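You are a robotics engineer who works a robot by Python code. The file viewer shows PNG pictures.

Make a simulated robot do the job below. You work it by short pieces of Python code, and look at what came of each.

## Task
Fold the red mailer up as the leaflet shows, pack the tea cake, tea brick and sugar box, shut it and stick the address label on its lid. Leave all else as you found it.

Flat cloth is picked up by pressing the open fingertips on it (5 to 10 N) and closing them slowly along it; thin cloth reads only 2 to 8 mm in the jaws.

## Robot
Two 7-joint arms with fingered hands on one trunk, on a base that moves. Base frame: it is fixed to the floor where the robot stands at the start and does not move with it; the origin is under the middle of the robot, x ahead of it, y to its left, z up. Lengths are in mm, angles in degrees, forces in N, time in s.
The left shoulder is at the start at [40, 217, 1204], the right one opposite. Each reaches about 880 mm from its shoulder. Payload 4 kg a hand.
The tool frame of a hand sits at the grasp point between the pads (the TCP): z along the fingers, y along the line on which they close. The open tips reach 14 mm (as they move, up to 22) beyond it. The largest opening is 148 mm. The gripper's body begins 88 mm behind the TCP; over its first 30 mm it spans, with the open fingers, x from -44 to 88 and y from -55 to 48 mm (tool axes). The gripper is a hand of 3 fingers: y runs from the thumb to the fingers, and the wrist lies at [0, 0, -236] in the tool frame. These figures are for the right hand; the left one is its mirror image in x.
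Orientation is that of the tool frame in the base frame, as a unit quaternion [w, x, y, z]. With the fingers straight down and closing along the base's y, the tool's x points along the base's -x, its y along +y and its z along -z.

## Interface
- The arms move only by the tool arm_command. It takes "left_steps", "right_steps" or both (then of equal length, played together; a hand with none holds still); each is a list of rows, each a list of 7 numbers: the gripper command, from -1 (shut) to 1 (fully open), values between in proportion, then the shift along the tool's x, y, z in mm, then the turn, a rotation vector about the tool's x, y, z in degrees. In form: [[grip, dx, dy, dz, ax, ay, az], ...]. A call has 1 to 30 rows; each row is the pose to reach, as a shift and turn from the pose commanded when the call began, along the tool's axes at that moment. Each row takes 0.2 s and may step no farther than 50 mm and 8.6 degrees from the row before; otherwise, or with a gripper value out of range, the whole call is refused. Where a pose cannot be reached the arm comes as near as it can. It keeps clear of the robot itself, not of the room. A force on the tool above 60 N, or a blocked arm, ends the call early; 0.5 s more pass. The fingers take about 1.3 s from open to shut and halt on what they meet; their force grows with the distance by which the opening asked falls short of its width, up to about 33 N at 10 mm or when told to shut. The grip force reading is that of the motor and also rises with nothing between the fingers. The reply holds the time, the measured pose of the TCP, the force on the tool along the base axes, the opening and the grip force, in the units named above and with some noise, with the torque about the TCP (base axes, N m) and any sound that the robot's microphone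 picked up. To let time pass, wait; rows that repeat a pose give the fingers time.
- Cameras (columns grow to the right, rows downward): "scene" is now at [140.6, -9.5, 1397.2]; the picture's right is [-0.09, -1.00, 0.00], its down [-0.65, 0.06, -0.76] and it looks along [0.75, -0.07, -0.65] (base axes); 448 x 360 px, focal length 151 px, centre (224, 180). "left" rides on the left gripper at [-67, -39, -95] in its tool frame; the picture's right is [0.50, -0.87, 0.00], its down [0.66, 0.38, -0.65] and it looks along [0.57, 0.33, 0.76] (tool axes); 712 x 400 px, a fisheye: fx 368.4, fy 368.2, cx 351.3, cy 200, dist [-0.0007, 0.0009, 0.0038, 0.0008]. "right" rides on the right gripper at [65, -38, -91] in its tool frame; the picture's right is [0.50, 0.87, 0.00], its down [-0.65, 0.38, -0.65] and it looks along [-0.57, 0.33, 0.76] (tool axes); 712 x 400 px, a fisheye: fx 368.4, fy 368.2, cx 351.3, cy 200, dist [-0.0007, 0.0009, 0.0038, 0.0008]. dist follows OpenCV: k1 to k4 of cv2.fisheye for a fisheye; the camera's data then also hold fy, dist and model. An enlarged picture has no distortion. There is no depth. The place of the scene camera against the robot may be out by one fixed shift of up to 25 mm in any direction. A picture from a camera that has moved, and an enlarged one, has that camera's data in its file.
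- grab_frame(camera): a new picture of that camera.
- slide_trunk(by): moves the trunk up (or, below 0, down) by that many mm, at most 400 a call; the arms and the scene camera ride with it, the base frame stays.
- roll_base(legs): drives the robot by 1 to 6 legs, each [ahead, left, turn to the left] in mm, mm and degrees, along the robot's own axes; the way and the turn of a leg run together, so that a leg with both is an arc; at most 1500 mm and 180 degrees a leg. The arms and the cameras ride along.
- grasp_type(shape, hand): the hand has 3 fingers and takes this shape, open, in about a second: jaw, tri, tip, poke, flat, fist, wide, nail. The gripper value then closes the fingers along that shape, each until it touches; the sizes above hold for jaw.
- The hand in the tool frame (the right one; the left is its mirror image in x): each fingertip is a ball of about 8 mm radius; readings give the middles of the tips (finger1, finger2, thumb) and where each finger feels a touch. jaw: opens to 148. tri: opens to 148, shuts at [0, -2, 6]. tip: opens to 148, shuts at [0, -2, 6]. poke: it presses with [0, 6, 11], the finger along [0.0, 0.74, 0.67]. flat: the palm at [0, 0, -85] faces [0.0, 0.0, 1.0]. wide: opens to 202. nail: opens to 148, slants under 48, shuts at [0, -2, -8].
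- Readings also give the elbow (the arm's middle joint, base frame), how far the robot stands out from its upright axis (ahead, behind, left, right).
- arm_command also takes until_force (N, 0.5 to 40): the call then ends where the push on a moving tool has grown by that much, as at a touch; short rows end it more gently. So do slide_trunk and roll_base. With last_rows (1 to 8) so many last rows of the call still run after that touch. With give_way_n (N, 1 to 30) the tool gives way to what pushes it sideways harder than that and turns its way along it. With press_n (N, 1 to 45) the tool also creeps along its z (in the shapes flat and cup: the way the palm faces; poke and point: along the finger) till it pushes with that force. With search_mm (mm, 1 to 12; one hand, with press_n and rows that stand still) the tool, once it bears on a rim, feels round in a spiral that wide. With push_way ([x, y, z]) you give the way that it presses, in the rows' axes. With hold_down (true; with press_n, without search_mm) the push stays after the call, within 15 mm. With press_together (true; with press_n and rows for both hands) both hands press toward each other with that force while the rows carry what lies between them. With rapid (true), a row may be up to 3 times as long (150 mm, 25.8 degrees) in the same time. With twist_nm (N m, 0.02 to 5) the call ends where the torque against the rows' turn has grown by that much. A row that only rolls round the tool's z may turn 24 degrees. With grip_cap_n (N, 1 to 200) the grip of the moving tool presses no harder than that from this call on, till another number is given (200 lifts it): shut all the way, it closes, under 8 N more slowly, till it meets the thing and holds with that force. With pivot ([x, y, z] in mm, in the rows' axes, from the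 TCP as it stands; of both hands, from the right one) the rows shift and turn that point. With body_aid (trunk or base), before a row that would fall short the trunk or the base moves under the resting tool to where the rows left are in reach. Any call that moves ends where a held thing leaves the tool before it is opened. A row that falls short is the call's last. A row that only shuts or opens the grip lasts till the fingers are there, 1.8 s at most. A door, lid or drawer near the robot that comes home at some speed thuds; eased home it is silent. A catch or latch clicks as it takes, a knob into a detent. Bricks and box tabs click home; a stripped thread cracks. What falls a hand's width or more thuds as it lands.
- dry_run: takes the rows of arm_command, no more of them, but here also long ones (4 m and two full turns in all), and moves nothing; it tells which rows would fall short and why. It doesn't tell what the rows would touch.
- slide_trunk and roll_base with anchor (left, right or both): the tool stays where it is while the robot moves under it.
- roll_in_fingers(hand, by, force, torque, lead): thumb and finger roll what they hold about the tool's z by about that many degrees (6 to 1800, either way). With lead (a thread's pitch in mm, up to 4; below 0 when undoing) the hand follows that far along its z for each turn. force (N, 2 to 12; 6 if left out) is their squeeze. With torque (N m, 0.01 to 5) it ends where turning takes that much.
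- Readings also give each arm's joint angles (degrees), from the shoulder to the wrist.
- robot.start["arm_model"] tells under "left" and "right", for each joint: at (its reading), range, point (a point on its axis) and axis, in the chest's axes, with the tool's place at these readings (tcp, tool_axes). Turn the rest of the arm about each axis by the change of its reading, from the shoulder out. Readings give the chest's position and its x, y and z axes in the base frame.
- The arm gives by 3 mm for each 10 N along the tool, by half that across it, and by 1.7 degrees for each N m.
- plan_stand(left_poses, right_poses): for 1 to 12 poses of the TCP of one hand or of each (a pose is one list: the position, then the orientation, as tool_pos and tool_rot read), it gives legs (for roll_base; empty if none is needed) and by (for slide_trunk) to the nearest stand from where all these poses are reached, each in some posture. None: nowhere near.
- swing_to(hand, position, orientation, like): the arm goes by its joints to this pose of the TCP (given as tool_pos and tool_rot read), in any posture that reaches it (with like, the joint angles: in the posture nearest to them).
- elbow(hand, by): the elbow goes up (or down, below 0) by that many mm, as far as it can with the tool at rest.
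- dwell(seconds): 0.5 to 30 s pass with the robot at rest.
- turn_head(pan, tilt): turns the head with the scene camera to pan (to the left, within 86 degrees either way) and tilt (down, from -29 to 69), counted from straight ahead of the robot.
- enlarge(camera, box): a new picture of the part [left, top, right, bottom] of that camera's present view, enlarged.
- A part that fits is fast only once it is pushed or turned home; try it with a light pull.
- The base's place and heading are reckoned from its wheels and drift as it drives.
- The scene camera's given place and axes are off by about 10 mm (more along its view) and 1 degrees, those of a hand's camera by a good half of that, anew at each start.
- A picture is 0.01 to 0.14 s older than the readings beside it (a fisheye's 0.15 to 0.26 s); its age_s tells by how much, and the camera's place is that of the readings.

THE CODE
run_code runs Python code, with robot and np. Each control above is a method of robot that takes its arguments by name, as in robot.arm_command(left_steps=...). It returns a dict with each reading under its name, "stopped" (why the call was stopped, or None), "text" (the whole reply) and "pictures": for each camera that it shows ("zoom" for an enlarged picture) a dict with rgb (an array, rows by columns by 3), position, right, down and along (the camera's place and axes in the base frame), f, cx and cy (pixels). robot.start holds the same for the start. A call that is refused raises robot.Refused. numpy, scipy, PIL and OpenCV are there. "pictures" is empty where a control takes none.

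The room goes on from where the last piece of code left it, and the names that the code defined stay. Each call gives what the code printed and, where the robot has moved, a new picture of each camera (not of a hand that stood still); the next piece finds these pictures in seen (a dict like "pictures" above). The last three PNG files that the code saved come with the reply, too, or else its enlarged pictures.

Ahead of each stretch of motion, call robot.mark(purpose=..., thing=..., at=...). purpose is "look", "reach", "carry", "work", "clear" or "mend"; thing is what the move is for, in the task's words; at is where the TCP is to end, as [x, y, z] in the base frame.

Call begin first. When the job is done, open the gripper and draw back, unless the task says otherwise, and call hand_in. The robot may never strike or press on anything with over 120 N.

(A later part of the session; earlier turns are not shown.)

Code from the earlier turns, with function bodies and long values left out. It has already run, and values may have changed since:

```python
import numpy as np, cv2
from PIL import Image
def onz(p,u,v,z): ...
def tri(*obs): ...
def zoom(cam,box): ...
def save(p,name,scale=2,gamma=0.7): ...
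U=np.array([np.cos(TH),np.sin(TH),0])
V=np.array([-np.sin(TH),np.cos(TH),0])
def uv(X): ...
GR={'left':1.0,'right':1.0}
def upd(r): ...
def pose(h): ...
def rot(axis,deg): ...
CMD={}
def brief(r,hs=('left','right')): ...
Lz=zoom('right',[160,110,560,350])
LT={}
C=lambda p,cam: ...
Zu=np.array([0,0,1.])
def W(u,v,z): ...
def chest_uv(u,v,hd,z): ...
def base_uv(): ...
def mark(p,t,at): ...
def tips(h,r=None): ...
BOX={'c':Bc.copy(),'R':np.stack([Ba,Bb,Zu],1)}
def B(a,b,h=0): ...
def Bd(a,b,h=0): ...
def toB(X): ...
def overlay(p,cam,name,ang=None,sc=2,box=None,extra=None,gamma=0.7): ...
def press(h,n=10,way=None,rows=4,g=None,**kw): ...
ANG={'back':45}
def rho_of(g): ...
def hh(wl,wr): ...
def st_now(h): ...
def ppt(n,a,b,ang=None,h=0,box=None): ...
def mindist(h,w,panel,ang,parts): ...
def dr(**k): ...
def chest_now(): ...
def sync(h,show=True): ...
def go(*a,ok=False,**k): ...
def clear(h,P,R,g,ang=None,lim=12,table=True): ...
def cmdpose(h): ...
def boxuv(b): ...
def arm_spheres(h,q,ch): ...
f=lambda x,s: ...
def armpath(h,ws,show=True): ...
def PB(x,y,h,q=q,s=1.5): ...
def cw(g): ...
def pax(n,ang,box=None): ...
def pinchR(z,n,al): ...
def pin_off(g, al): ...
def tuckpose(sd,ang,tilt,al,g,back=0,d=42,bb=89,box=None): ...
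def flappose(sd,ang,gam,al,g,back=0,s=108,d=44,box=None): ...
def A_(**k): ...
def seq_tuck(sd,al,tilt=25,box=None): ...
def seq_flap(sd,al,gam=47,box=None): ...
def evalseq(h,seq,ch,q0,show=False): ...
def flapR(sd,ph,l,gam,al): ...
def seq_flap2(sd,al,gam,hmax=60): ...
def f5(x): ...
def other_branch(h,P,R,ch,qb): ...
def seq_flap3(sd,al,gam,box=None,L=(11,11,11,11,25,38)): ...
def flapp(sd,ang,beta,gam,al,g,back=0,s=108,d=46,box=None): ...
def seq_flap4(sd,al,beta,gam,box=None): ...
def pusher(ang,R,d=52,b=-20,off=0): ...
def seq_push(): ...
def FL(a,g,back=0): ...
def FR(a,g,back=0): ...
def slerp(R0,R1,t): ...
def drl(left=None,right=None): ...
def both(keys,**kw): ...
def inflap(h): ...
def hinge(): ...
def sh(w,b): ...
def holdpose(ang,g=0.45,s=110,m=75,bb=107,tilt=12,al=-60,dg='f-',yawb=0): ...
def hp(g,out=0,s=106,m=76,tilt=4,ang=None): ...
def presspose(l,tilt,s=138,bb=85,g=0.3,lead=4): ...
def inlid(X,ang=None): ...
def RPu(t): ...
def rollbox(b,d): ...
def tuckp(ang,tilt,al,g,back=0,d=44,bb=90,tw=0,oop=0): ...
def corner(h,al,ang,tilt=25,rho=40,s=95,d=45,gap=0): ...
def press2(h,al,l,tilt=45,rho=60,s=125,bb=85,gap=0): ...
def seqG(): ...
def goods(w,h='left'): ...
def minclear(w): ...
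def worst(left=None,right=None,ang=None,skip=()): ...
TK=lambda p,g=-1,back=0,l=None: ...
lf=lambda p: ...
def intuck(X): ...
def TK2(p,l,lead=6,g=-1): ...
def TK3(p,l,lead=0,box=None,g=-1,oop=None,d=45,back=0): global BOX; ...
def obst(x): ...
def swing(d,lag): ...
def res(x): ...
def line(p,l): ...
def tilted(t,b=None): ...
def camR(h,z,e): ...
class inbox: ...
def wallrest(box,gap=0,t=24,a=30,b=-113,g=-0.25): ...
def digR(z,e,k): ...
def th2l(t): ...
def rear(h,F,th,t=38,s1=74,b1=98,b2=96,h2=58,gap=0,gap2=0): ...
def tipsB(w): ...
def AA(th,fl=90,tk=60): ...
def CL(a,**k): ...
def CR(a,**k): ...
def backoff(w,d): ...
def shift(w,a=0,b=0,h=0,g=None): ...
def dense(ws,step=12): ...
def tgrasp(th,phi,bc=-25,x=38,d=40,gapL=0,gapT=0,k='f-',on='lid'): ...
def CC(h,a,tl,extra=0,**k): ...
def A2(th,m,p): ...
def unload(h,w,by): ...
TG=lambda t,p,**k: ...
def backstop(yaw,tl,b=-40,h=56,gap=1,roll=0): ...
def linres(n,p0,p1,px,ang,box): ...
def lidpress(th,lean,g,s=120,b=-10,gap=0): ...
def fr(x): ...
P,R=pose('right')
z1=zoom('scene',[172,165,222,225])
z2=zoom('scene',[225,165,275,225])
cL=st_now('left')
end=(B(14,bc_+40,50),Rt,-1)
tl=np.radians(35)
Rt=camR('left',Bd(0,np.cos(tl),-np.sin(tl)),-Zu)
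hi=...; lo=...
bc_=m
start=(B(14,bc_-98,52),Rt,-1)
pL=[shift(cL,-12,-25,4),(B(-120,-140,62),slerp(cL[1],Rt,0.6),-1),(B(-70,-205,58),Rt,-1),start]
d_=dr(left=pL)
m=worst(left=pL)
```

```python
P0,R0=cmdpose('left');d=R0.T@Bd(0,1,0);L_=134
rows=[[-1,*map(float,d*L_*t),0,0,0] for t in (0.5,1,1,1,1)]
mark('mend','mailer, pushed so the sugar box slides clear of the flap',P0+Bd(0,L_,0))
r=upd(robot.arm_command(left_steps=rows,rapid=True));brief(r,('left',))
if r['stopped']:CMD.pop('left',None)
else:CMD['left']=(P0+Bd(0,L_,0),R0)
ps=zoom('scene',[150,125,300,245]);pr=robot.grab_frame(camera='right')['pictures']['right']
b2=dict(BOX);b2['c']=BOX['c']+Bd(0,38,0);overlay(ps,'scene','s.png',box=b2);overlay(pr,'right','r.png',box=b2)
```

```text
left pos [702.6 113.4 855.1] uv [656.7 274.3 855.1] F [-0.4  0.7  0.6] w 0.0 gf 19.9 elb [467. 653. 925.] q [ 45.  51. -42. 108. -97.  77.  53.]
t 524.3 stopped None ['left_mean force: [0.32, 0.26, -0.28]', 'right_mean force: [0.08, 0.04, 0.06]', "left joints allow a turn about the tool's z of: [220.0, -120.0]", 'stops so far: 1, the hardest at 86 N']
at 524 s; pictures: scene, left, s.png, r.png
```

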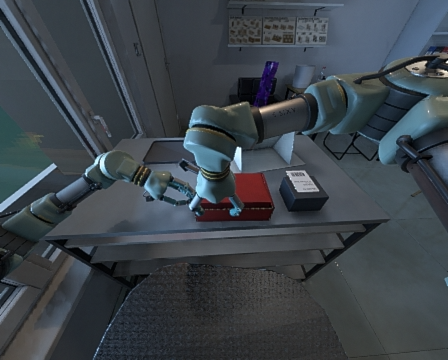

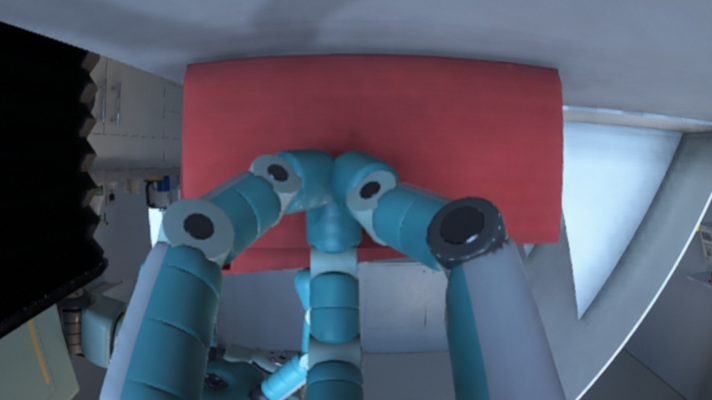

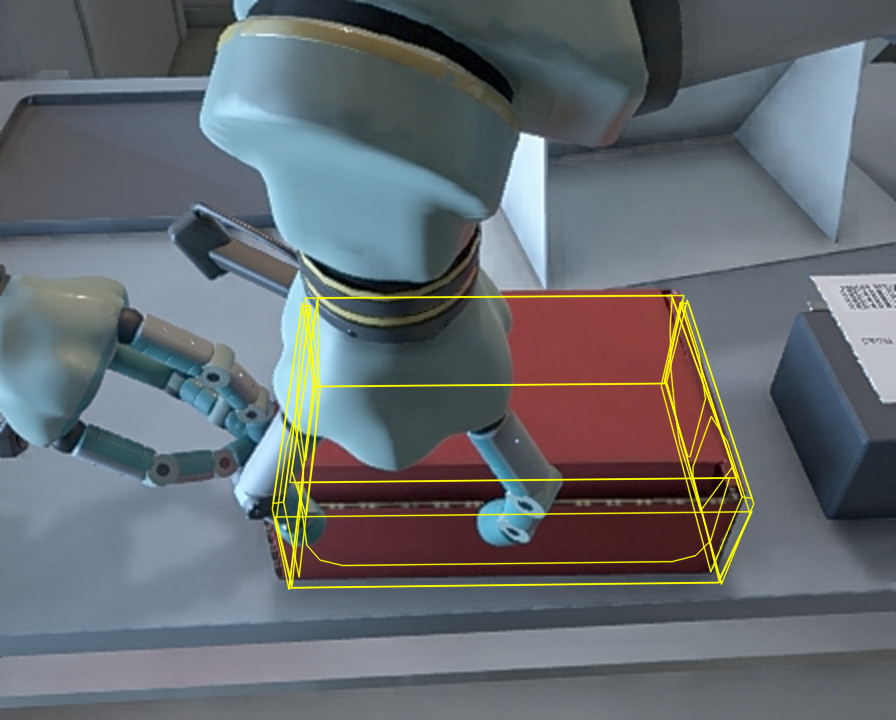

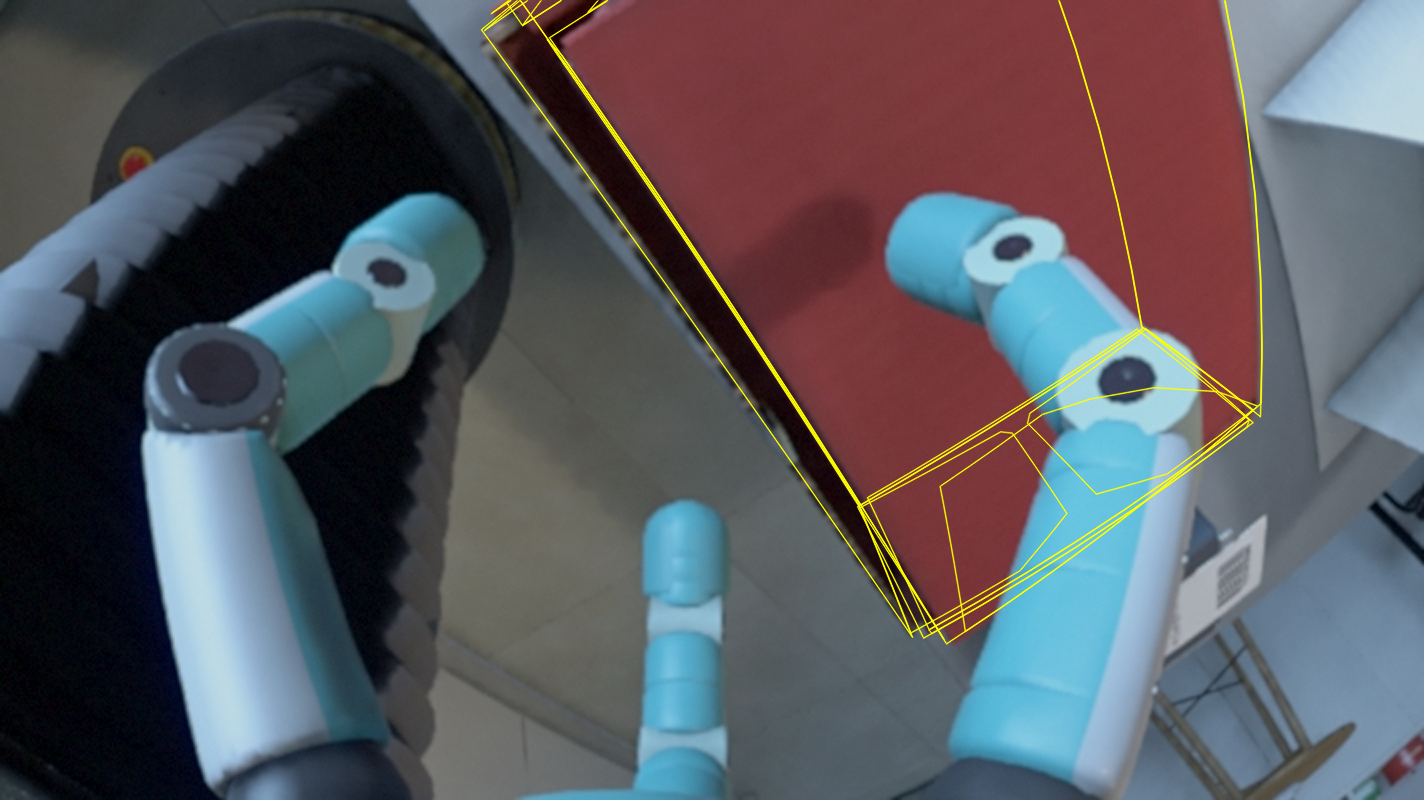

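```python
BOX['c']=BOX['c']+Bd(0,38,0)
P,R=cmdpose('right');mark('work','lid of the mailer, pressed home',P-Zu*32)
r=go(right=[(P-Zu*19,R,GR['right'])],vmax=10,ok=True,quiet=True)
r=press('right',12,rows=8)
z2=zoom('scene',[237,165,287,225]);save(z2,'z2.png',2,0.55);pl=robot.grab_frame(camera='left')['pictures']['left'];save(pl,'l.png')
print([l for l in r['text'].split('\n') if 'sound' in l.lower() or 'click' in l.lower()])
```

```text
right pos [606.6  45.9 877.8] uv [579.1 186.2 877.8] F [-1.5  0.2  3. ] w 84.7 gf 0.1 elb [ 533.  -84. 1169.] q [ 104.    8. -100.  116. -123.   96.  -45.]
t 527.1 stopped None ['left_mean force: [0.05, 0.02, -0.02]', 'right_mean force: [-0.47, -0.09, 2.4]', 'right_touch: [[46.2, 24.9, 15.2], -, -]', "right joints allow a turn about the tool's z of: [250.0, -130.0]", 'stops so far: 1, the hardest at 86 N']
tips [array([ 34.8, -50.6,  79.8]), array([110.2,  -8.1,  62.7]), array([109.7, -94.9,  62.2])]
[]
at 527 s; pictures: scene, right, z2.png, l.png
```

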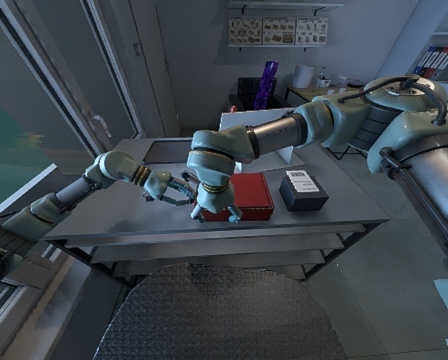

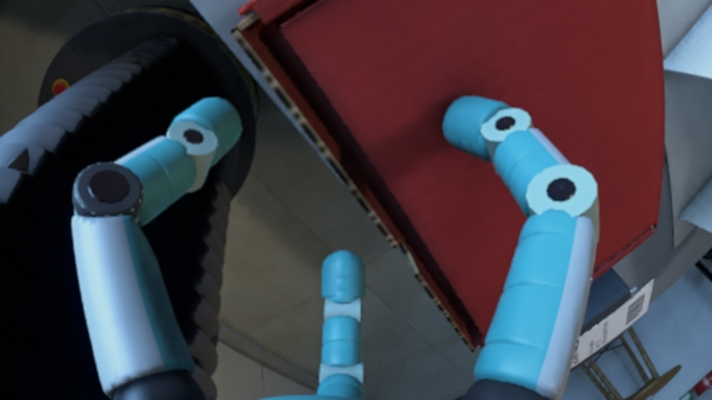

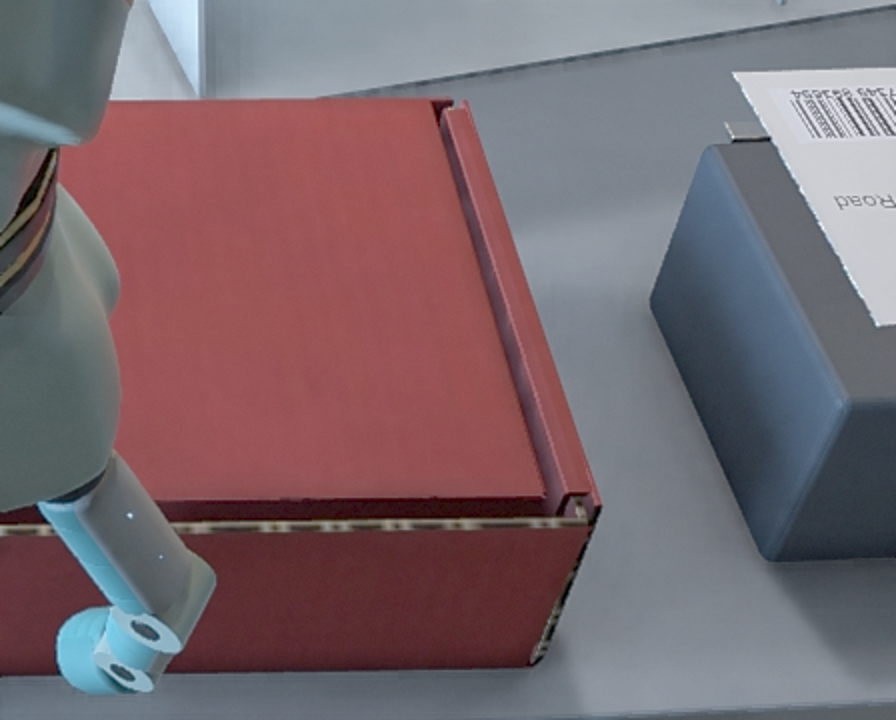

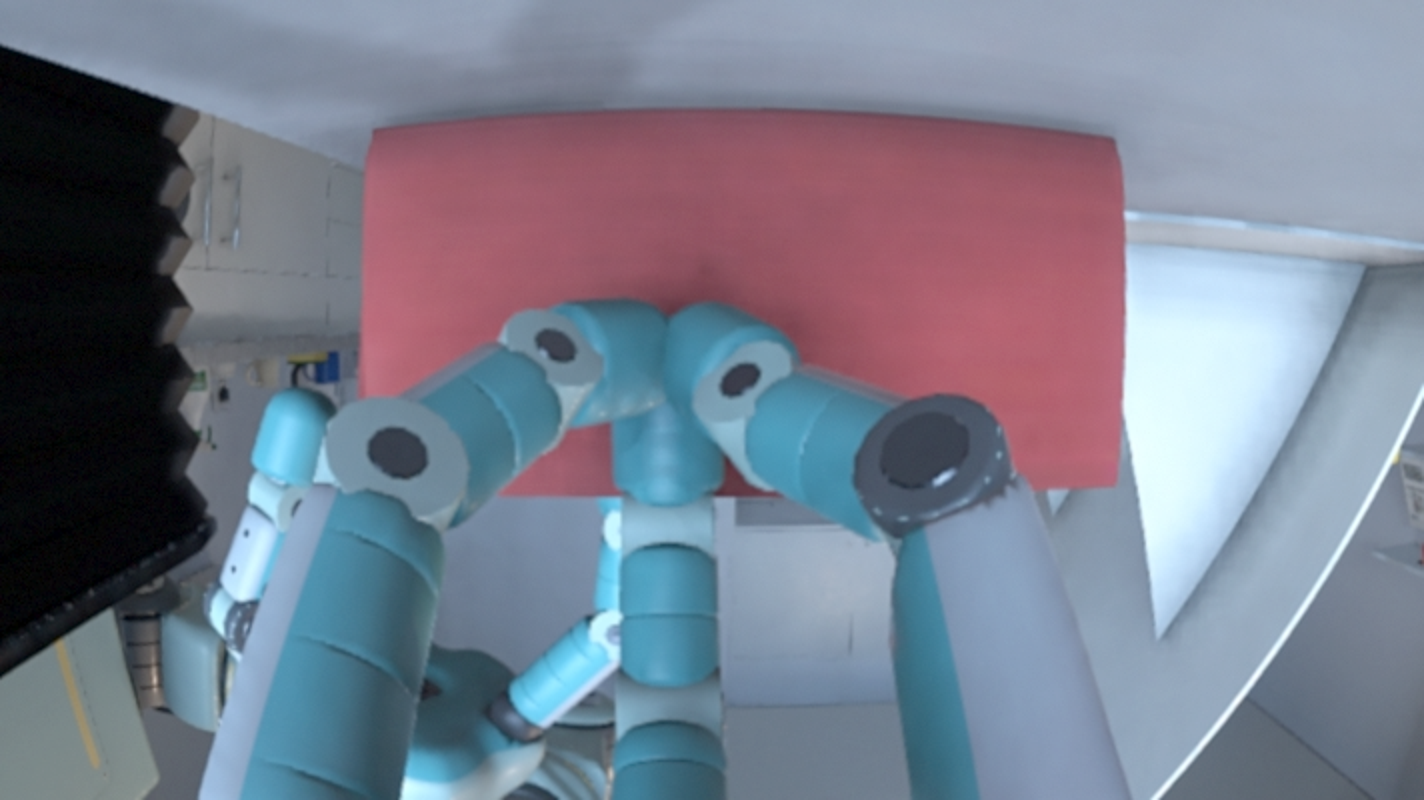

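```python
import os,time
fs=sorted([f for f in os.listdir('.') if f.endswith(('.png','.npy','.pkl'))],key=os.path.getmtime);print(os.getcwd(),[(f,Image.open(f).size if f.endswith('png') else '') for f in fs])
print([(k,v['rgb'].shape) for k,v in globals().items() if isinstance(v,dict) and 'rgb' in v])
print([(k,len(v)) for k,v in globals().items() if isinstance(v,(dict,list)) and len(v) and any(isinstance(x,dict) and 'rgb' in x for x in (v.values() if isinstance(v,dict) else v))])
```

```text
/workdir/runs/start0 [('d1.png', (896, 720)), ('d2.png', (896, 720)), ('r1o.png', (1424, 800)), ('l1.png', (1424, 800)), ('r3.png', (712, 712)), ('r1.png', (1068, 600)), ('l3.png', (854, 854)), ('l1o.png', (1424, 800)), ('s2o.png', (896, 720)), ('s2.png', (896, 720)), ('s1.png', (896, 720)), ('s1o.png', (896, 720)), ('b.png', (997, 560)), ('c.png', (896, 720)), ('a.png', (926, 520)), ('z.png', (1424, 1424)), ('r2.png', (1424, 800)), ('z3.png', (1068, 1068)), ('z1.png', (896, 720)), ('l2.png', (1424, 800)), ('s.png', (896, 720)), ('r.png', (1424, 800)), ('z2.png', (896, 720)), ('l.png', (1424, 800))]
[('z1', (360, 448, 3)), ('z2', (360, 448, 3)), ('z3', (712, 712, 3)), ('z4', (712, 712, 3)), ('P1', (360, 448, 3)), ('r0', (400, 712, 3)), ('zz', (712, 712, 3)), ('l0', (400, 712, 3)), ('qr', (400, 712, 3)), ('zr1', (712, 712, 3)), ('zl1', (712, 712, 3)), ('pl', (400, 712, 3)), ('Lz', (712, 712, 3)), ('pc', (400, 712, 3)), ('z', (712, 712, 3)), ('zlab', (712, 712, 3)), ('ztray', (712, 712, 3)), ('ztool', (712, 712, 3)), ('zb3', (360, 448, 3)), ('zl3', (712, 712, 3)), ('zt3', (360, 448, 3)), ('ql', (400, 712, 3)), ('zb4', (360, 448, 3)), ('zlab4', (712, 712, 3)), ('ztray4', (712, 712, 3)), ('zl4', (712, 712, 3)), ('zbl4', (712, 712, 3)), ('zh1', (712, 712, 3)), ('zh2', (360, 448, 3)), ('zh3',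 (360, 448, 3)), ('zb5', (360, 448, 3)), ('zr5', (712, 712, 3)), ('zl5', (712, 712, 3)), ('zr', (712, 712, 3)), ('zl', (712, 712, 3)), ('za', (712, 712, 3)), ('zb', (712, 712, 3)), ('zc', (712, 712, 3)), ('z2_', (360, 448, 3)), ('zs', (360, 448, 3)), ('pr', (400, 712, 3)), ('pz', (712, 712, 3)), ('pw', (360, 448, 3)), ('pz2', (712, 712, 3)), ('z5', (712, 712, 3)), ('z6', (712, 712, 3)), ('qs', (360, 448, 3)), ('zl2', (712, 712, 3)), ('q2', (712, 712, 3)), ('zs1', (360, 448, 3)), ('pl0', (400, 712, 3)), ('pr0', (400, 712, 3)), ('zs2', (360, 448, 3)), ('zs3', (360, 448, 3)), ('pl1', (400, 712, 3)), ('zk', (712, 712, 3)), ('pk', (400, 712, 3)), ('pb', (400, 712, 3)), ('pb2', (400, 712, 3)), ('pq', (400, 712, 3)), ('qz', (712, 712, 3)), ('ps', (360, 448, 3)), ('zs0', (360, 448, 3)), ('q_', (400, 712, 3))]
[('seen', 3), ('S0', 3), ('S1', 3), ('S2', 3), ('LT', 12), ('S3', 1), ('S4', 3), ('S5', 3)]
at 527 s; pictures: none, as the robot has not moved
```

```python
names=['Lz','zz','zr1','zl1','zlab','zl3','zlab4','zl4','zbl4','zh1','zr5','zl5','z4','z5','z6','P1']
ims=[]
for n in names:
    a=cv2.resize((255*(globals()[n]['rgb']/255.)**0.7).astype(np.uint8),(340,340));cv2.putText(a,n,(5,22),0,0.8,(255,255,0),2);ims.append(a)
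Image.fromarray(np.vstack([np.hstack(ims[i:i+4]) for i in range(0,16,4)])).save('t.png')
print(type(LT),list(LT.keys()) if isinstance(LT,dict) else len(LT))
```

```text
<class 'dict'> [(0, 0), (0, 1), (0, 2), (1, 0), (1, 1), (1, 2), (2, 0), (2, 1), (2, 2), (3, 0), (3, 1), (3, 2)]
at 527 s; pictures: t.png
```

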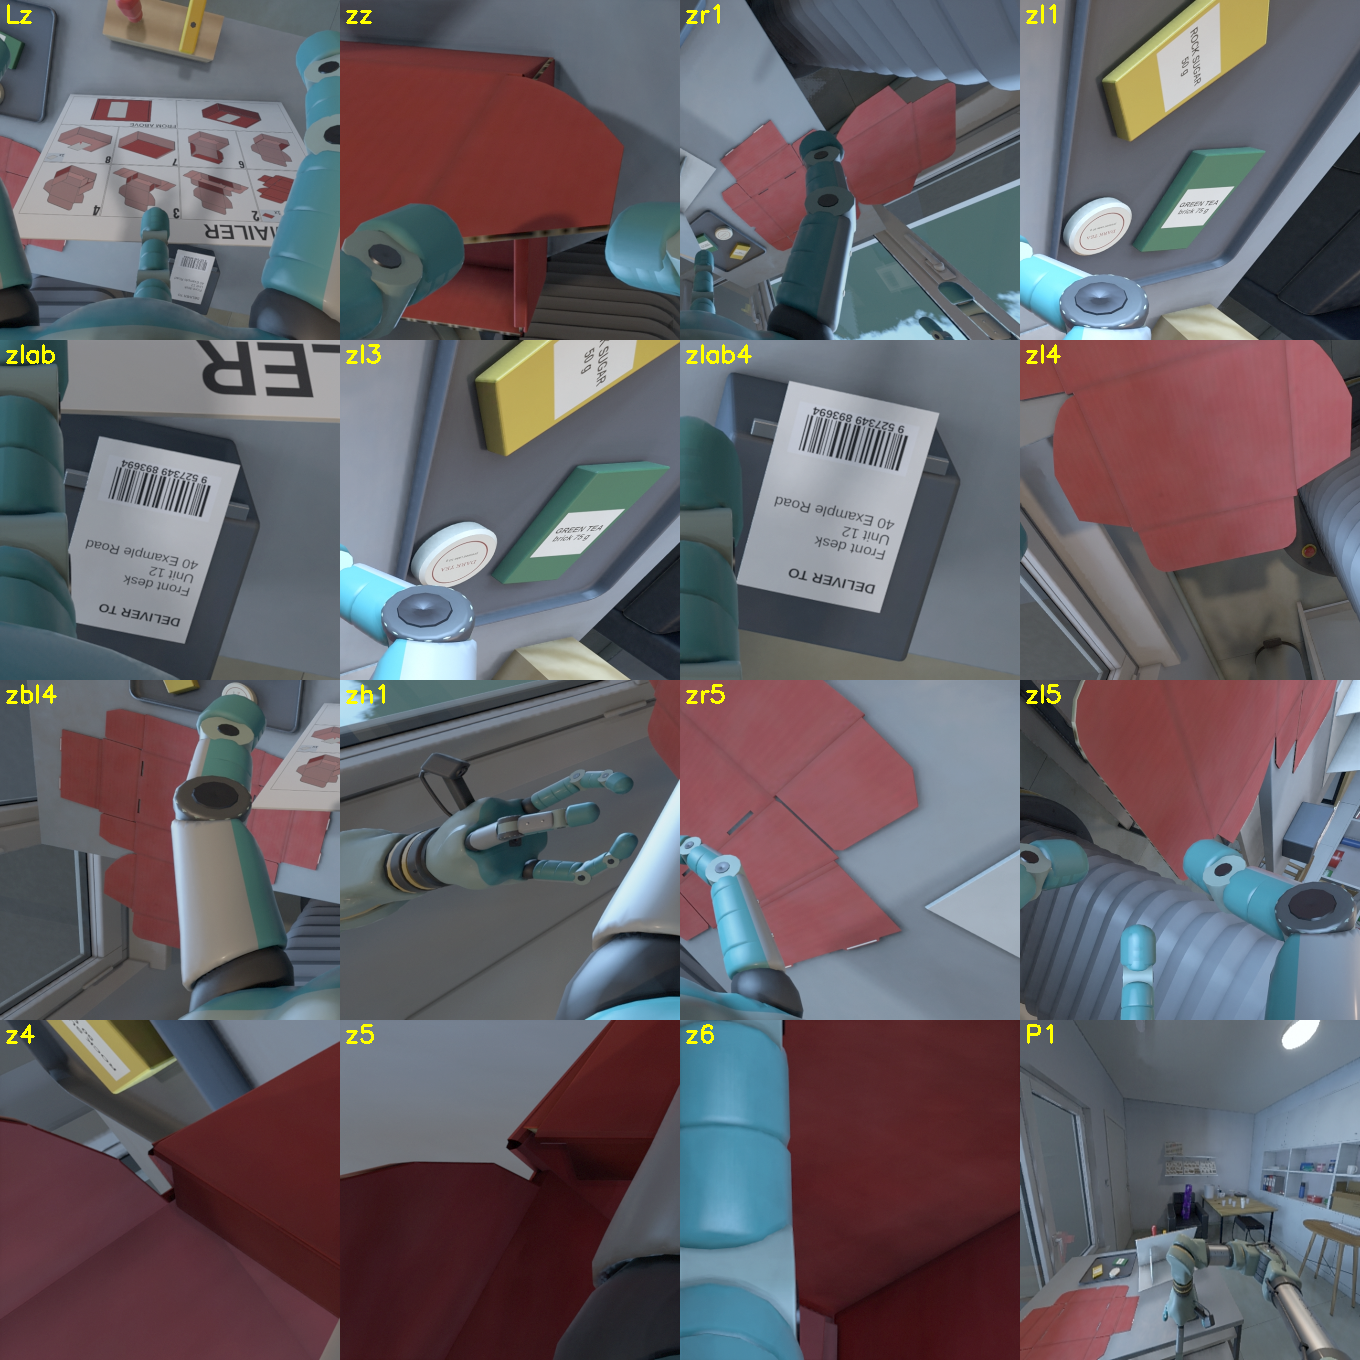

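```python
ims=[]
for k in LT:
    a=cv2.resize((255*(LT[k]['rgb']/255.)**0.8).astype(np.uint8)[::-1,::-1],(400,400));cv2.putText(a,str(k),(5,22),0,0.8,(0,0,255),2);ims.append(a)
Image.fromarray(np.vstack([np.hstack([ims[i*3+j] for i in (3,2,1,0)]) for j in (2,1,0)])).save('t.png')
a=Lz['rgb'][::-1,::-1];save(a[250:560,40:700],'t2.png',2.4,0.9)
```

```text
at 527 s; pictures: t.png, t2.png
```

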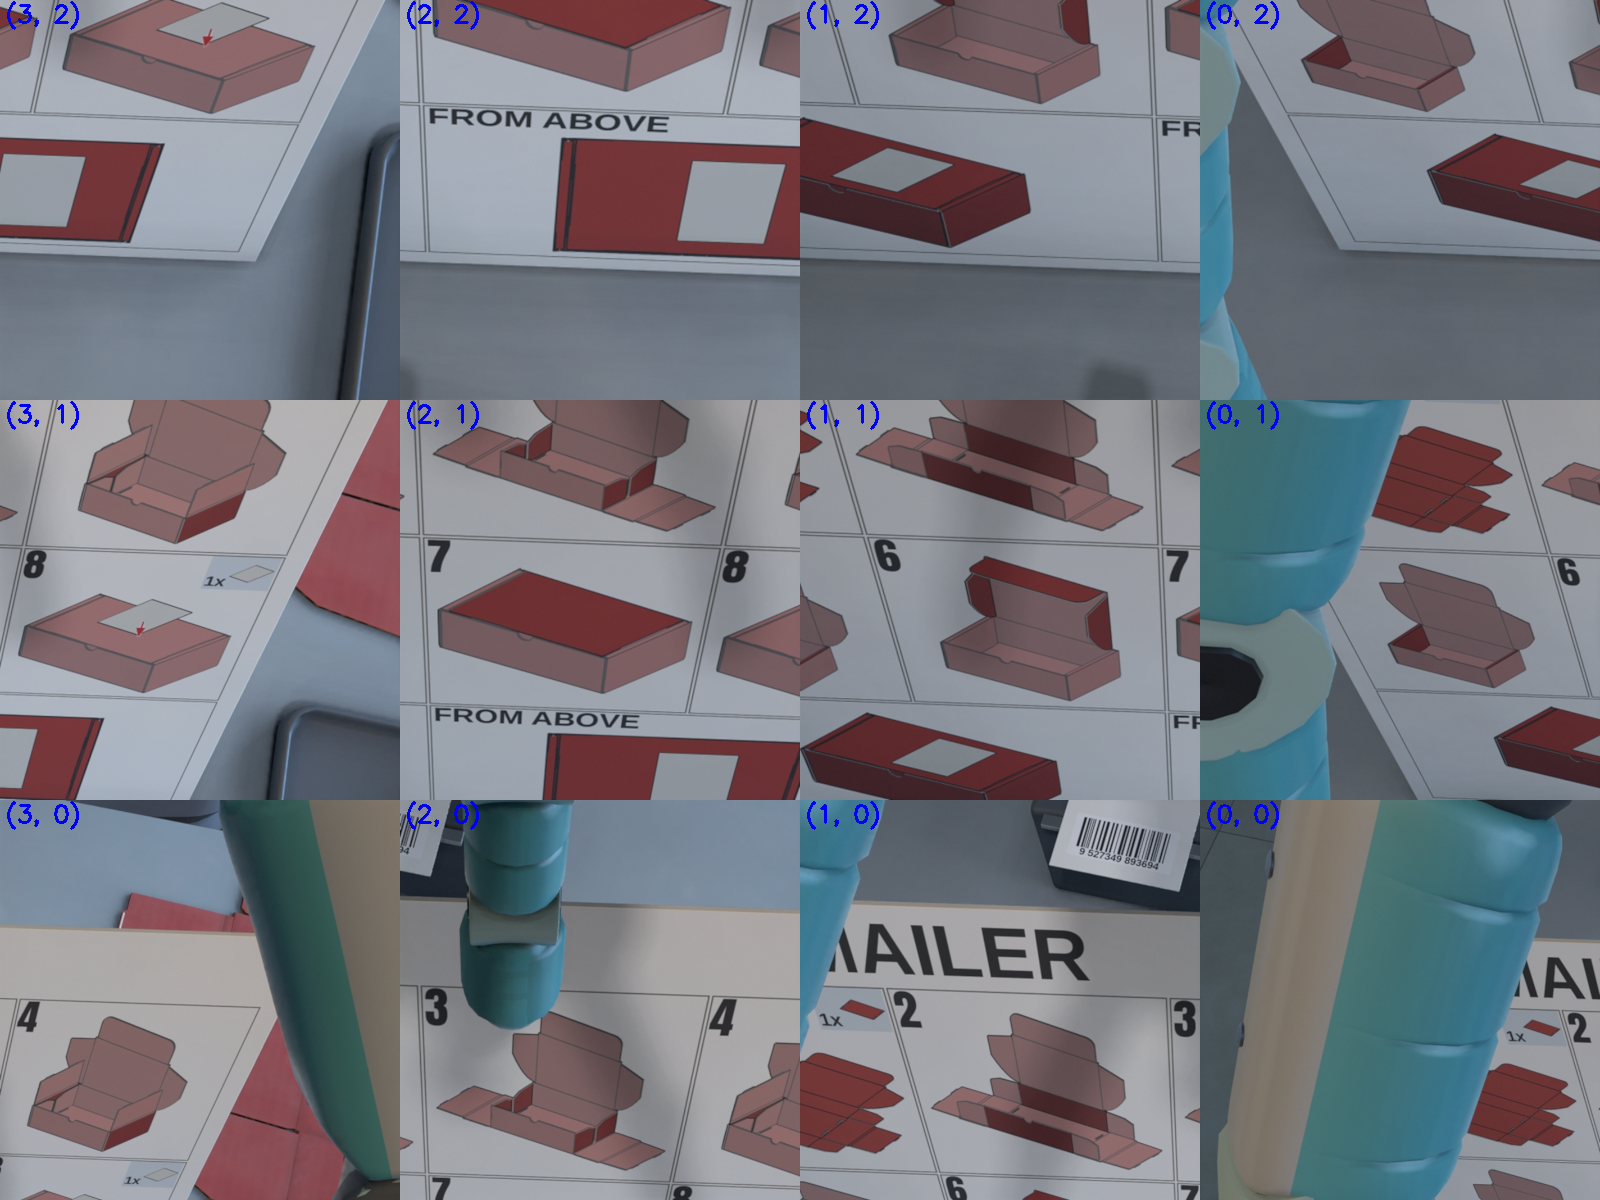

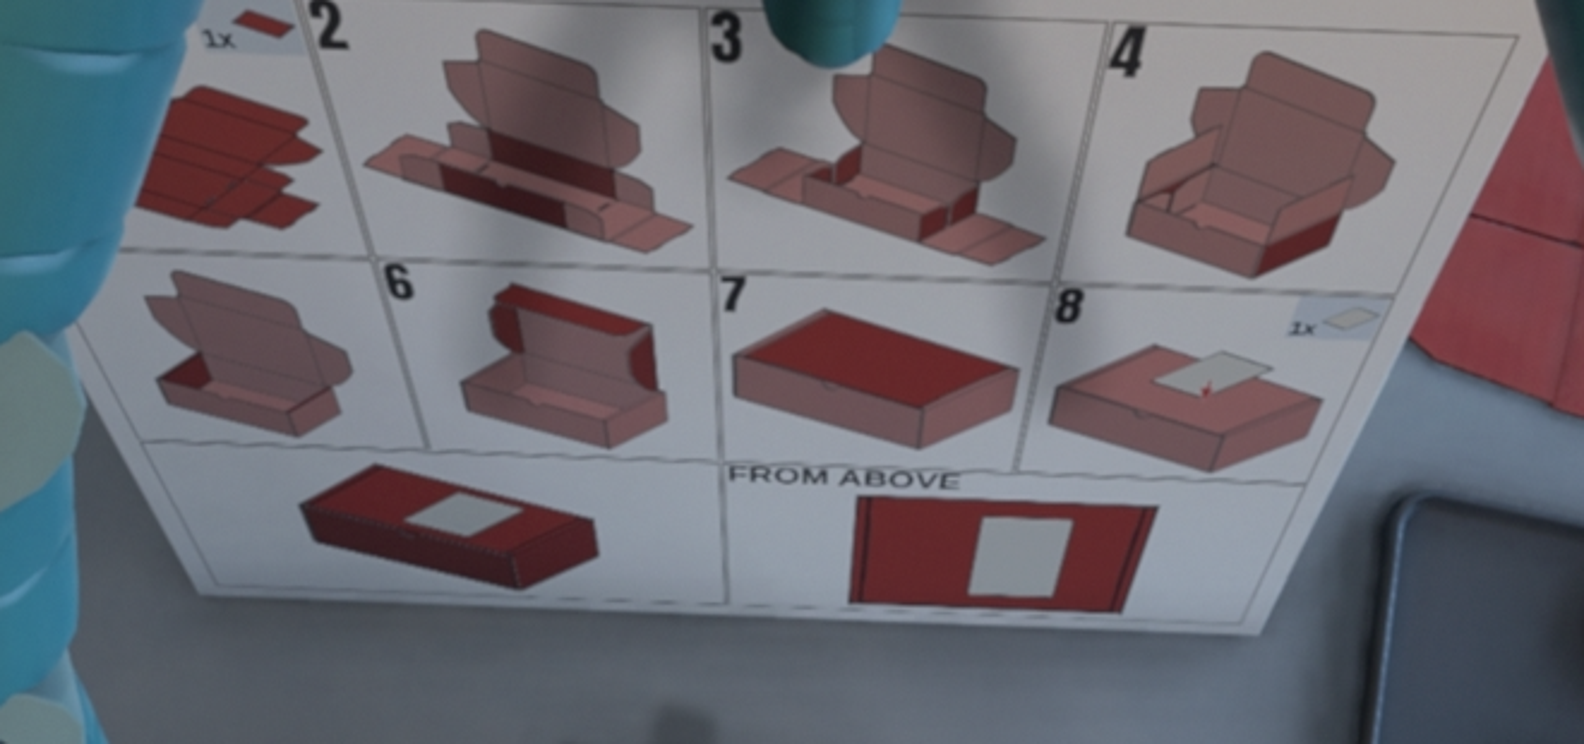

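```python
Hm=cv2.getPerspectiveTransform(np.float32([(857,495),(1159,506),(1123,612),(849,603)]),np.float32([(-124,-79.5),(124,-79.5),(124,79.5),(-124,79.5)]))
Lc=cv2.perspectiveTransform(np.float32([[(984,517),(1072,519),(1052,597),(969,595)]]),Hm)[0];print(Lc.round(1),Lc.mean(0))
zs=zoom('scene',[270,160,335,215]);save(zs,'s.png',2.5,0.8)
zr=zoom('right',[560,250,700,390]);save(zr,'r.png',1.5,0.8)
```

```text
[[-17.7 -55.9]
 [ 55.6 -57.5]
 [ 56.3  59.1]
 [-18.   60.3]] [19.1  1.5]
at 527 s; pictures: s.png, r.png
```

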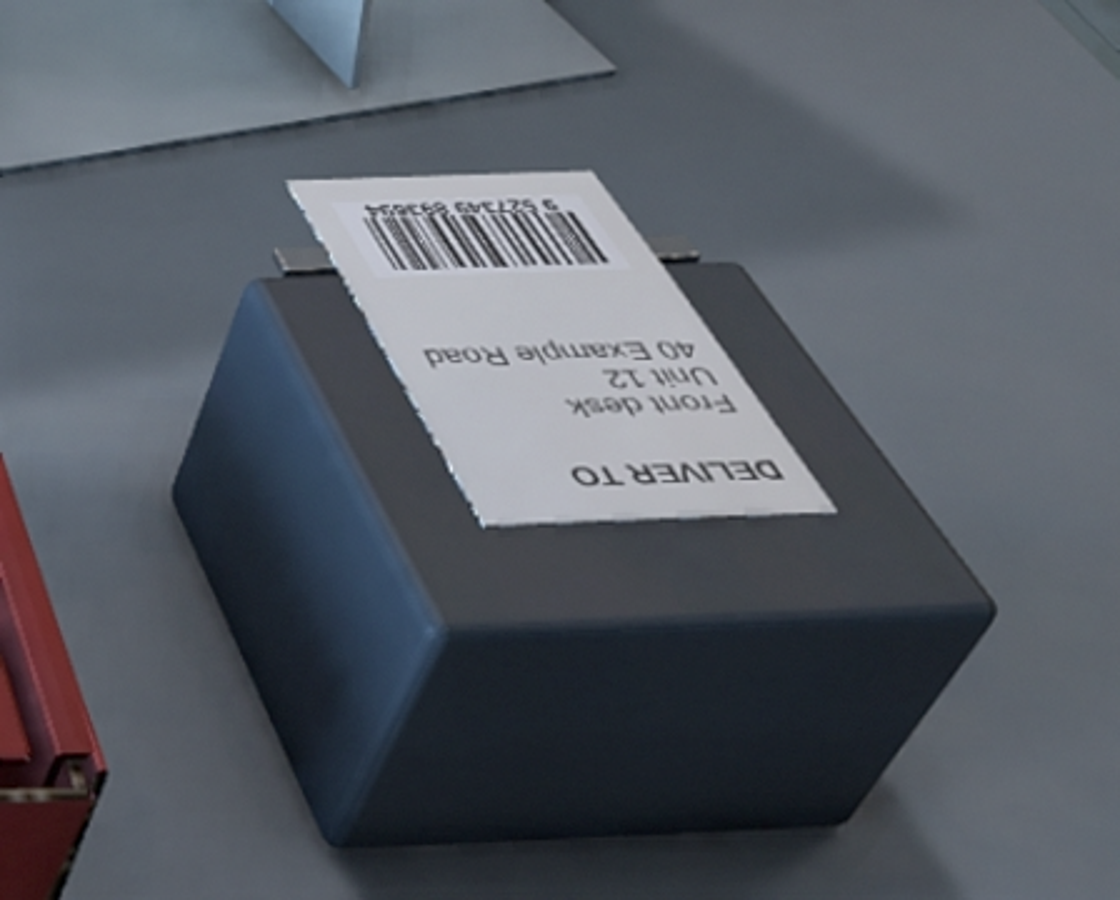

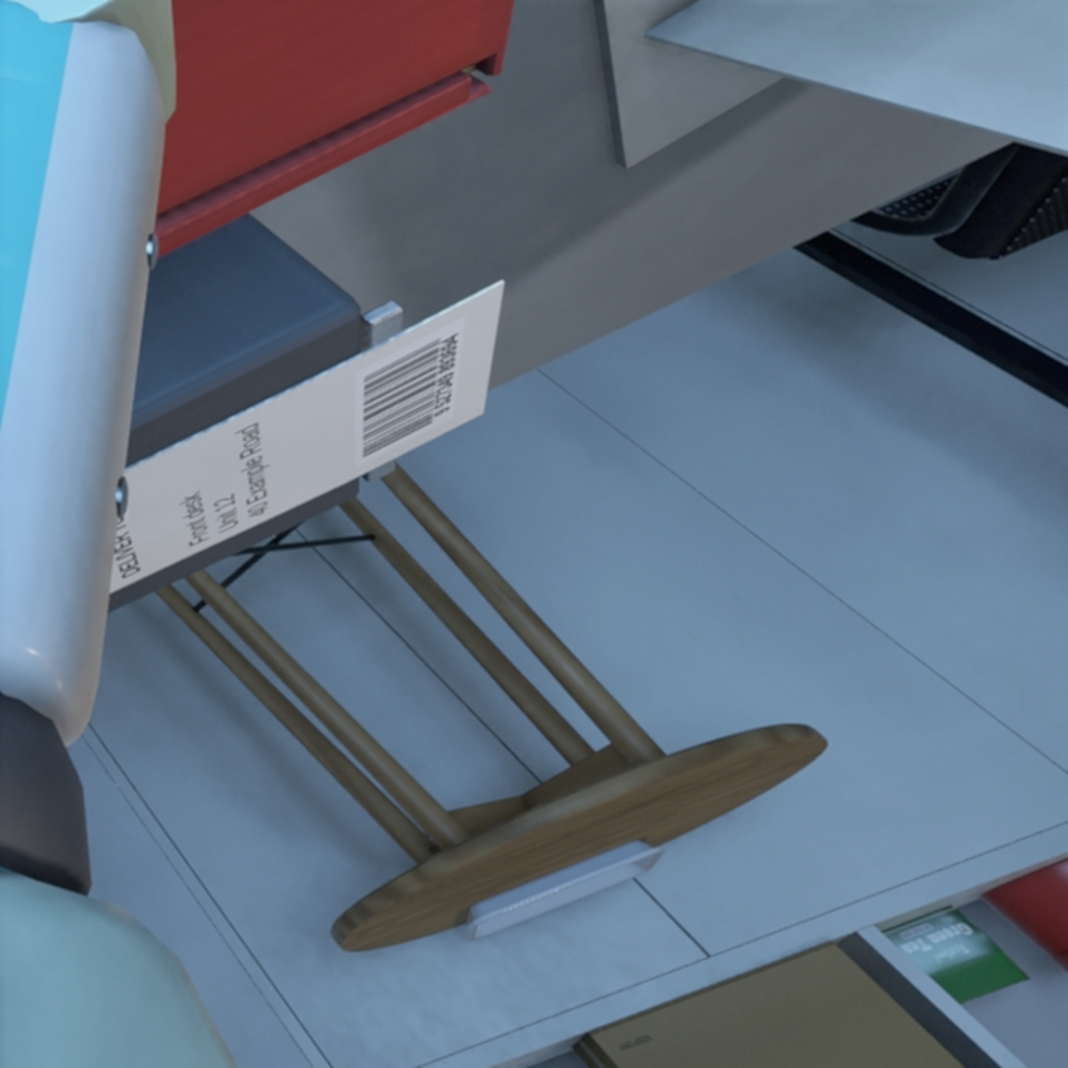

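```python
qs_=C(zs,'scene');qr_=C(zr,'right');px=lambda x,s:((x[0]+.5)/s-.5,(x[1]+.5)/s-.5)
for a,b in (((287,181),(503,281)),((592,170),(484,413)),((275,250),(402,314))):
    X,e=tri((qs_,*px(a,2.5)),(qr_,*px(b,1.5)));print(uv(X).round(1),e)
for z_ in (874,878):
    print(z_,[uv(onz(qs_,*px(a,2.5),z_))[:2].round(1) for a in ((287,181),(592,170),(836,513),(483,526),(275,250),(693,238),(255,280),(743,263),(995,605),(443,630))])
print(boxuv(BOX),base_uv(),chest_now()[0])
```

```text
[751.3 -81.1 878.7] [2.3, 2.3]
[ 751.8 -156.   878.6] [2.2, 2.2]
[726.1 -68.5 880. ] [2.0, 2.0]
874 [array([760.4, -85.6]), array([ 760.5, -161.7]), array([ 646.9, -162.1]), array([647.5, -86.1]), array([735.6, -73.7]), array([ 734.5, -174.2]), array([725.6, -65.3]), array([ 725.2, -181.7]), array([ 620.5, -181.2]), array([620.4, -66.3])]
878 [array([755.7, -82.8]), array([ 755.8, -158. ]), array([ 643.4, -158.4]), array([644. , -83.2]), array([731.2, -70.9]), array([ 730.1, -170.4]), array([721.3, -62.6]), array([ 720.9, -177.8]), array([ 617.3, -177.3]), array([617.2, -63.6])]
[662.8 131.   -2.5] (np.float64(174.38827167679648), np.float64(204.4593619807609), -7.800000000000001) [ 220.4  156.7 1082.2]
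at 527 s; pictures: none, as the robot has not moved
```

```python
ANG.update(lid=th2l(-2),tuck=86)
LAB=dict(u1=752.0,v=-122.0,z=878.5)   # far end u, centre v, height
def pickpose(yaw,low,g,back=0,du=-10.5,dv=-7,dz=0):
    y=np.radians(yaw);z=V*np.cos(y)-U*np.sin(y);R=digR(z,-Zu,low);X=W(LAB['u1']+du,LAB['v']+dv,LAB['z']+dz)
    return (X-z*(6+back)+Zu*max(8,rho_of(g))/4,R,g)
def labframe0():return W(LAB['u1']-56.5,LAB['v'],LAB['z']),np.stack([-U,-V,Zu],1)   # axes: a (to near end), b, up
def placeframe(slope,up=0,da=0,db=0):
    L=pax('lid',ANG);a_,b_,n_=-L[:,0],L[:,1],-L[:,2];F=ppt('lid',-155-76-56.5-da,19+db,ANG,-1.8)+Zu*up
    Q=rot(b_,slope+1e-9);Rl=Q@np.stack([a_,b_,n_],1);return F-Rl[:,0]*56.5,Rl
def held(w,fr0,fr1):Q=fr1[1]@fr0[1].T;return (fr1[0]+Q@(w[0]-fr0[0]),Q@w[1],w[2])
print((BOX['R'].T@placeframe(25)[1]).round(2))
for low in ('f-','f+'):
    for yaw in (15,25):
        wp=pickpose(yaw,low,-1);wl=held(wp,labframe0(),placeframe(25))
        print(low,yaw,'pick',clear('right',*pickpose(yaw,low,-0.65),ANG,30),'place',toB(wl[0]).round(),clear('right',*wl,ANG,20))
res=[]
for low,q0 in (('f-',[64,43,-62,88,-64,79,-140]),('f+',[72,33,-66,54,-50,97,-60])):
  for yaw in (20,):
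    wp=pickpose(yaw,low,-1);seq=[pickpose(yaw,low,-1,60)[:2],wp[:2],held(wp,labframe0(),placeframe(25,40))[:2],held(wp,labframe0(),placeframe(25))[:2]]
    for bu,bv,hd in ((255,100,-8),(255,40,-8),(255,40,8),(255,-20,8),(255,100,8),(230,20,8)):
        for z_ in (1082,1000):
            e=evalseq('right',seq,chest_uv(bu,bv,hd,z_),q0);print(low,yaw,(bu,bv,hd,z_),e[:5],e[5][1].round(),e[5][3].round())
```

```text
[[ 0.9 -0.   0.5]
 [-0.   1.   0. ]
 [-0.5 -0.   0.9]]
f- 15 pick ['TABLE:f21=24', 'DISP:f2tip=1', 'LABEL:f2tip=1'] place [-42.  32. 123.] ['back+:f20=11', 'back+:palm=13', 'lid-:f21=5', 'lid-:palm=16', 'bearP+:f20=16', 'bearP-:palm=17', 'sideP+:f20=13', 'sideP-:palm=13', 'spineP-:f20=10', 'spineP-:palm=12', 'innerP-:f20=11', 'innerP+:palm=15', 'flapP+:f20=11', 'flapP-:palm=16', 'DISP:wrist=22', 'LABEL:wrist=18']
f- 25 pick ['TABLE:f21=24', 'DISP:f2tip=1', 'LABEL:f2tip=1'] place [-43.  31. 123.] ['back+:f21=11', 'lid-:f21=8']
f+ 15 pick ['TABLE:cam=23', 'DISP:f1tip=2', 'LABEL:f1tip=1'] place [-42.  32. 123.] ['back+:f10=11', 'back+:palm=13', 'lid-:f11=5', 'lid-:palm=16', 'bearP+:f10=16', 'bearP-:palm=17', 'sideP+:f10=13', 'sideP-:palm=13', 'spineP-:f10=10', 'spineP-:palm=12', 'innerP-:f10=11', 'innerP+:palm=15', 'flapP+:f10=11', 'flapP-:palm=16', 'DISP:wrist=22', 'LABEL:wrist=18']
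f+ 25 pick ['TABLE:cam=23', 'DISP:f1tip=2', 'LABEL:f1tip=1', 'STAND:cam=23'] place [-43.  31. 123.] ['back+:f11=11', 'lid-:f11=8']
f- 20 (255, 100, -8, 1082) (np.float64(60.1), 2, -248, 869, 119) [  45.   33.  -27.   68.  -90.  118. -170.] [  49.   19.  -40.   90.  -90.   90. -170.]
f- 20 (255, 100, -8, 1000) (np.float64(47.1), 2, -219, 810, 126) [  52.   31.  -26.   66.  -90.  125. -170.] [  54.   13.  -31.   89.  -96.  101. -167.]
f- 20 (255, 40, -8, 1082) (np.float64(47.0), 2, -253, 871, 116) [  46.   27.  -30.   69.  -90.  115. -170.] [  50.   12.  -44.   86.  -90.   86. -170.]
f- 20 (255, 40, -8, 1000) (np.float64(33.5), 2, -239, 809, 124) [  53.   26.  -28.   67.  -90.  122. -170.] [  54.    7.  -34.   88.  -99.   95. -163.]
f- 20 (255, 40, 8, 1082) (np.float64(37.8), 2, -246, 823, 120) [  29.   40.   -9.   79.  -90.  118. -170.] [  36.   22.  -22.  101. -101.   92. -164.]
f- 20 (255, 40, 8, 1000) (np.float64(21.7), 2, -216, 765, 128) [  38.   40.   -9.   78.  -90.  126. -170.] [  43.   16.  -14.  104. -108.  101. -154.]
f- 20 (255, -20, 8, 1082) (np.float64(25.3), 2, -264, 824, 117) [  32.   35.  -14.   79.  -90.  114. -170.] [  39.   15.  -27.   98. -105.   87. -160.]
f- 20 (255, -20, 8, 1000) (np.float64(8.7), 2, -238, 769, 125) [  39.   34.  -11.   81.  -90.  119. -165.] [  45.   10.  -20.  102. -112.   97. -151.]
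f- 20 (255, 100, 8, 1082) (np.float64(52.2), 2, -227, 827, 123) [  25.   44.   -4.   78.  -90.  121. -170.] [  34.   27.  -17.  101.  -97.   98. -169.]
f- 20 (255, 100, 8, 1000) (np.float64(36.9), 2, -201, 768, 131) [  35.   45.   -4.   76.  -90.  129. -170.] [  41.   23.  -10.  105. -102.  105. -158.]
f- 20 (230, 20, 8, 1082) (np.float64(38.1), 2, -255, 838, 118) [  33.   38.  -13.   75.  -90.  116. -170.] [  41.   20.  -26.   94.  -99.   90. -166.]
f- 20 (230, 20, 8, 1000) (np.float64(22.9), 2, -231, 783, 125) [  42.   38.  -13.   73.  -90.  124. -170.] [  47.   16.  -19.   97. -105.   97. -156.]
f+ 20 (255, 100, -8, 1082) (np.float64(23.6), 2, -287, 966, 162) [  73.   24. -101.   24.  -70.  158. -123.] [ 68.  28. -76.  85. -50.  70. -68.]
f+ 20 (255, 100, -8, 1000) (np.float64(13.9), 2, -319, 940, 162) [ 79.  33. -93.  43. -56. 137. -95.] [ 78.  30. -78.  89. -43.  67. -61.]
f+ 20 (255, 40, -8, 1082) (np.float64(8.4), 2, -329, 962, 162) [ 71.  27. -90.  42. -54. 127. -94.] [ 69.  21. -77.  84. -50.  63. -63.]
f+ 20 (255, 40, -8, 1000) (np.float64(0.3), 12, -329, 903, 152) [ 73.  32. -78.  54. -55. 119. -76.] [ 72.  21. -68.  88. -57.  66. -50.]
f+ 20 (255, 40, 8, 1082) (np.float64(0.0), 32, -354, 939, 132) [ 56.  54. -70.  67. -51. 110. -81.] [ 58.  41. -64. 101. -57.  56. -52.]
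f+ 20 (255, 40, 8, 1000) (np.float64(0.0), 39, -357, 903, 125) [ 62.  58. -67.  75. -47. 106. -68.] [ 67.  43. -63. 104. -55.  55. -41.]
f+ 20 (255, -20, 8, 1082) (np.float64(0.0), 43, -368, 934, 115) [ 55.  50. -68.  73. -48.  98. -72.] [ 60.  34. -67.  98. -60.  50. -46.]
f+ 20 (255, -20, 8, 1000) (np.float64(0.0), 42, -371, 898, 110) [ 61.  54. -65.  81. -44.  94. -60.] [ 70.  35. -67. 102. -58.  49. -36.]
f+ 20 (255, 100, 8, 1082) (np.float64(1.5), 2, -335, 986, 162) [ 66.  57. -91.  57. -48. 125. -98.] [ 68.  52. -81. 101. -37.  56. -70.]
f+ 20 (255, 100, 8, 1000) (np.float64(0.1), 16, -342, 920, 148) [ 66.  61. -74.  67. -51. 120. -80.] [ 68.  51. -65. 105. -48.  60. -51.]
f+ 20 (230, 20, 8, 1082) (np.float64(0.1), 28, -346, 938, 136) [ 59.  49. -71.  60. -52. 112. -81.] [ 59.  37. -64.  94. -58.  59. -53.]
f+ 20 (230, 20, 8, 1000) (np.float64(0.0), 37, -350, 901, 127) [ 64.  53. -67.  69. -49. 107. -68.] [ 68.  38. -63.  97. -57.  58. -43.]
at 527 s; pictures: none, as the robot has not moved
```

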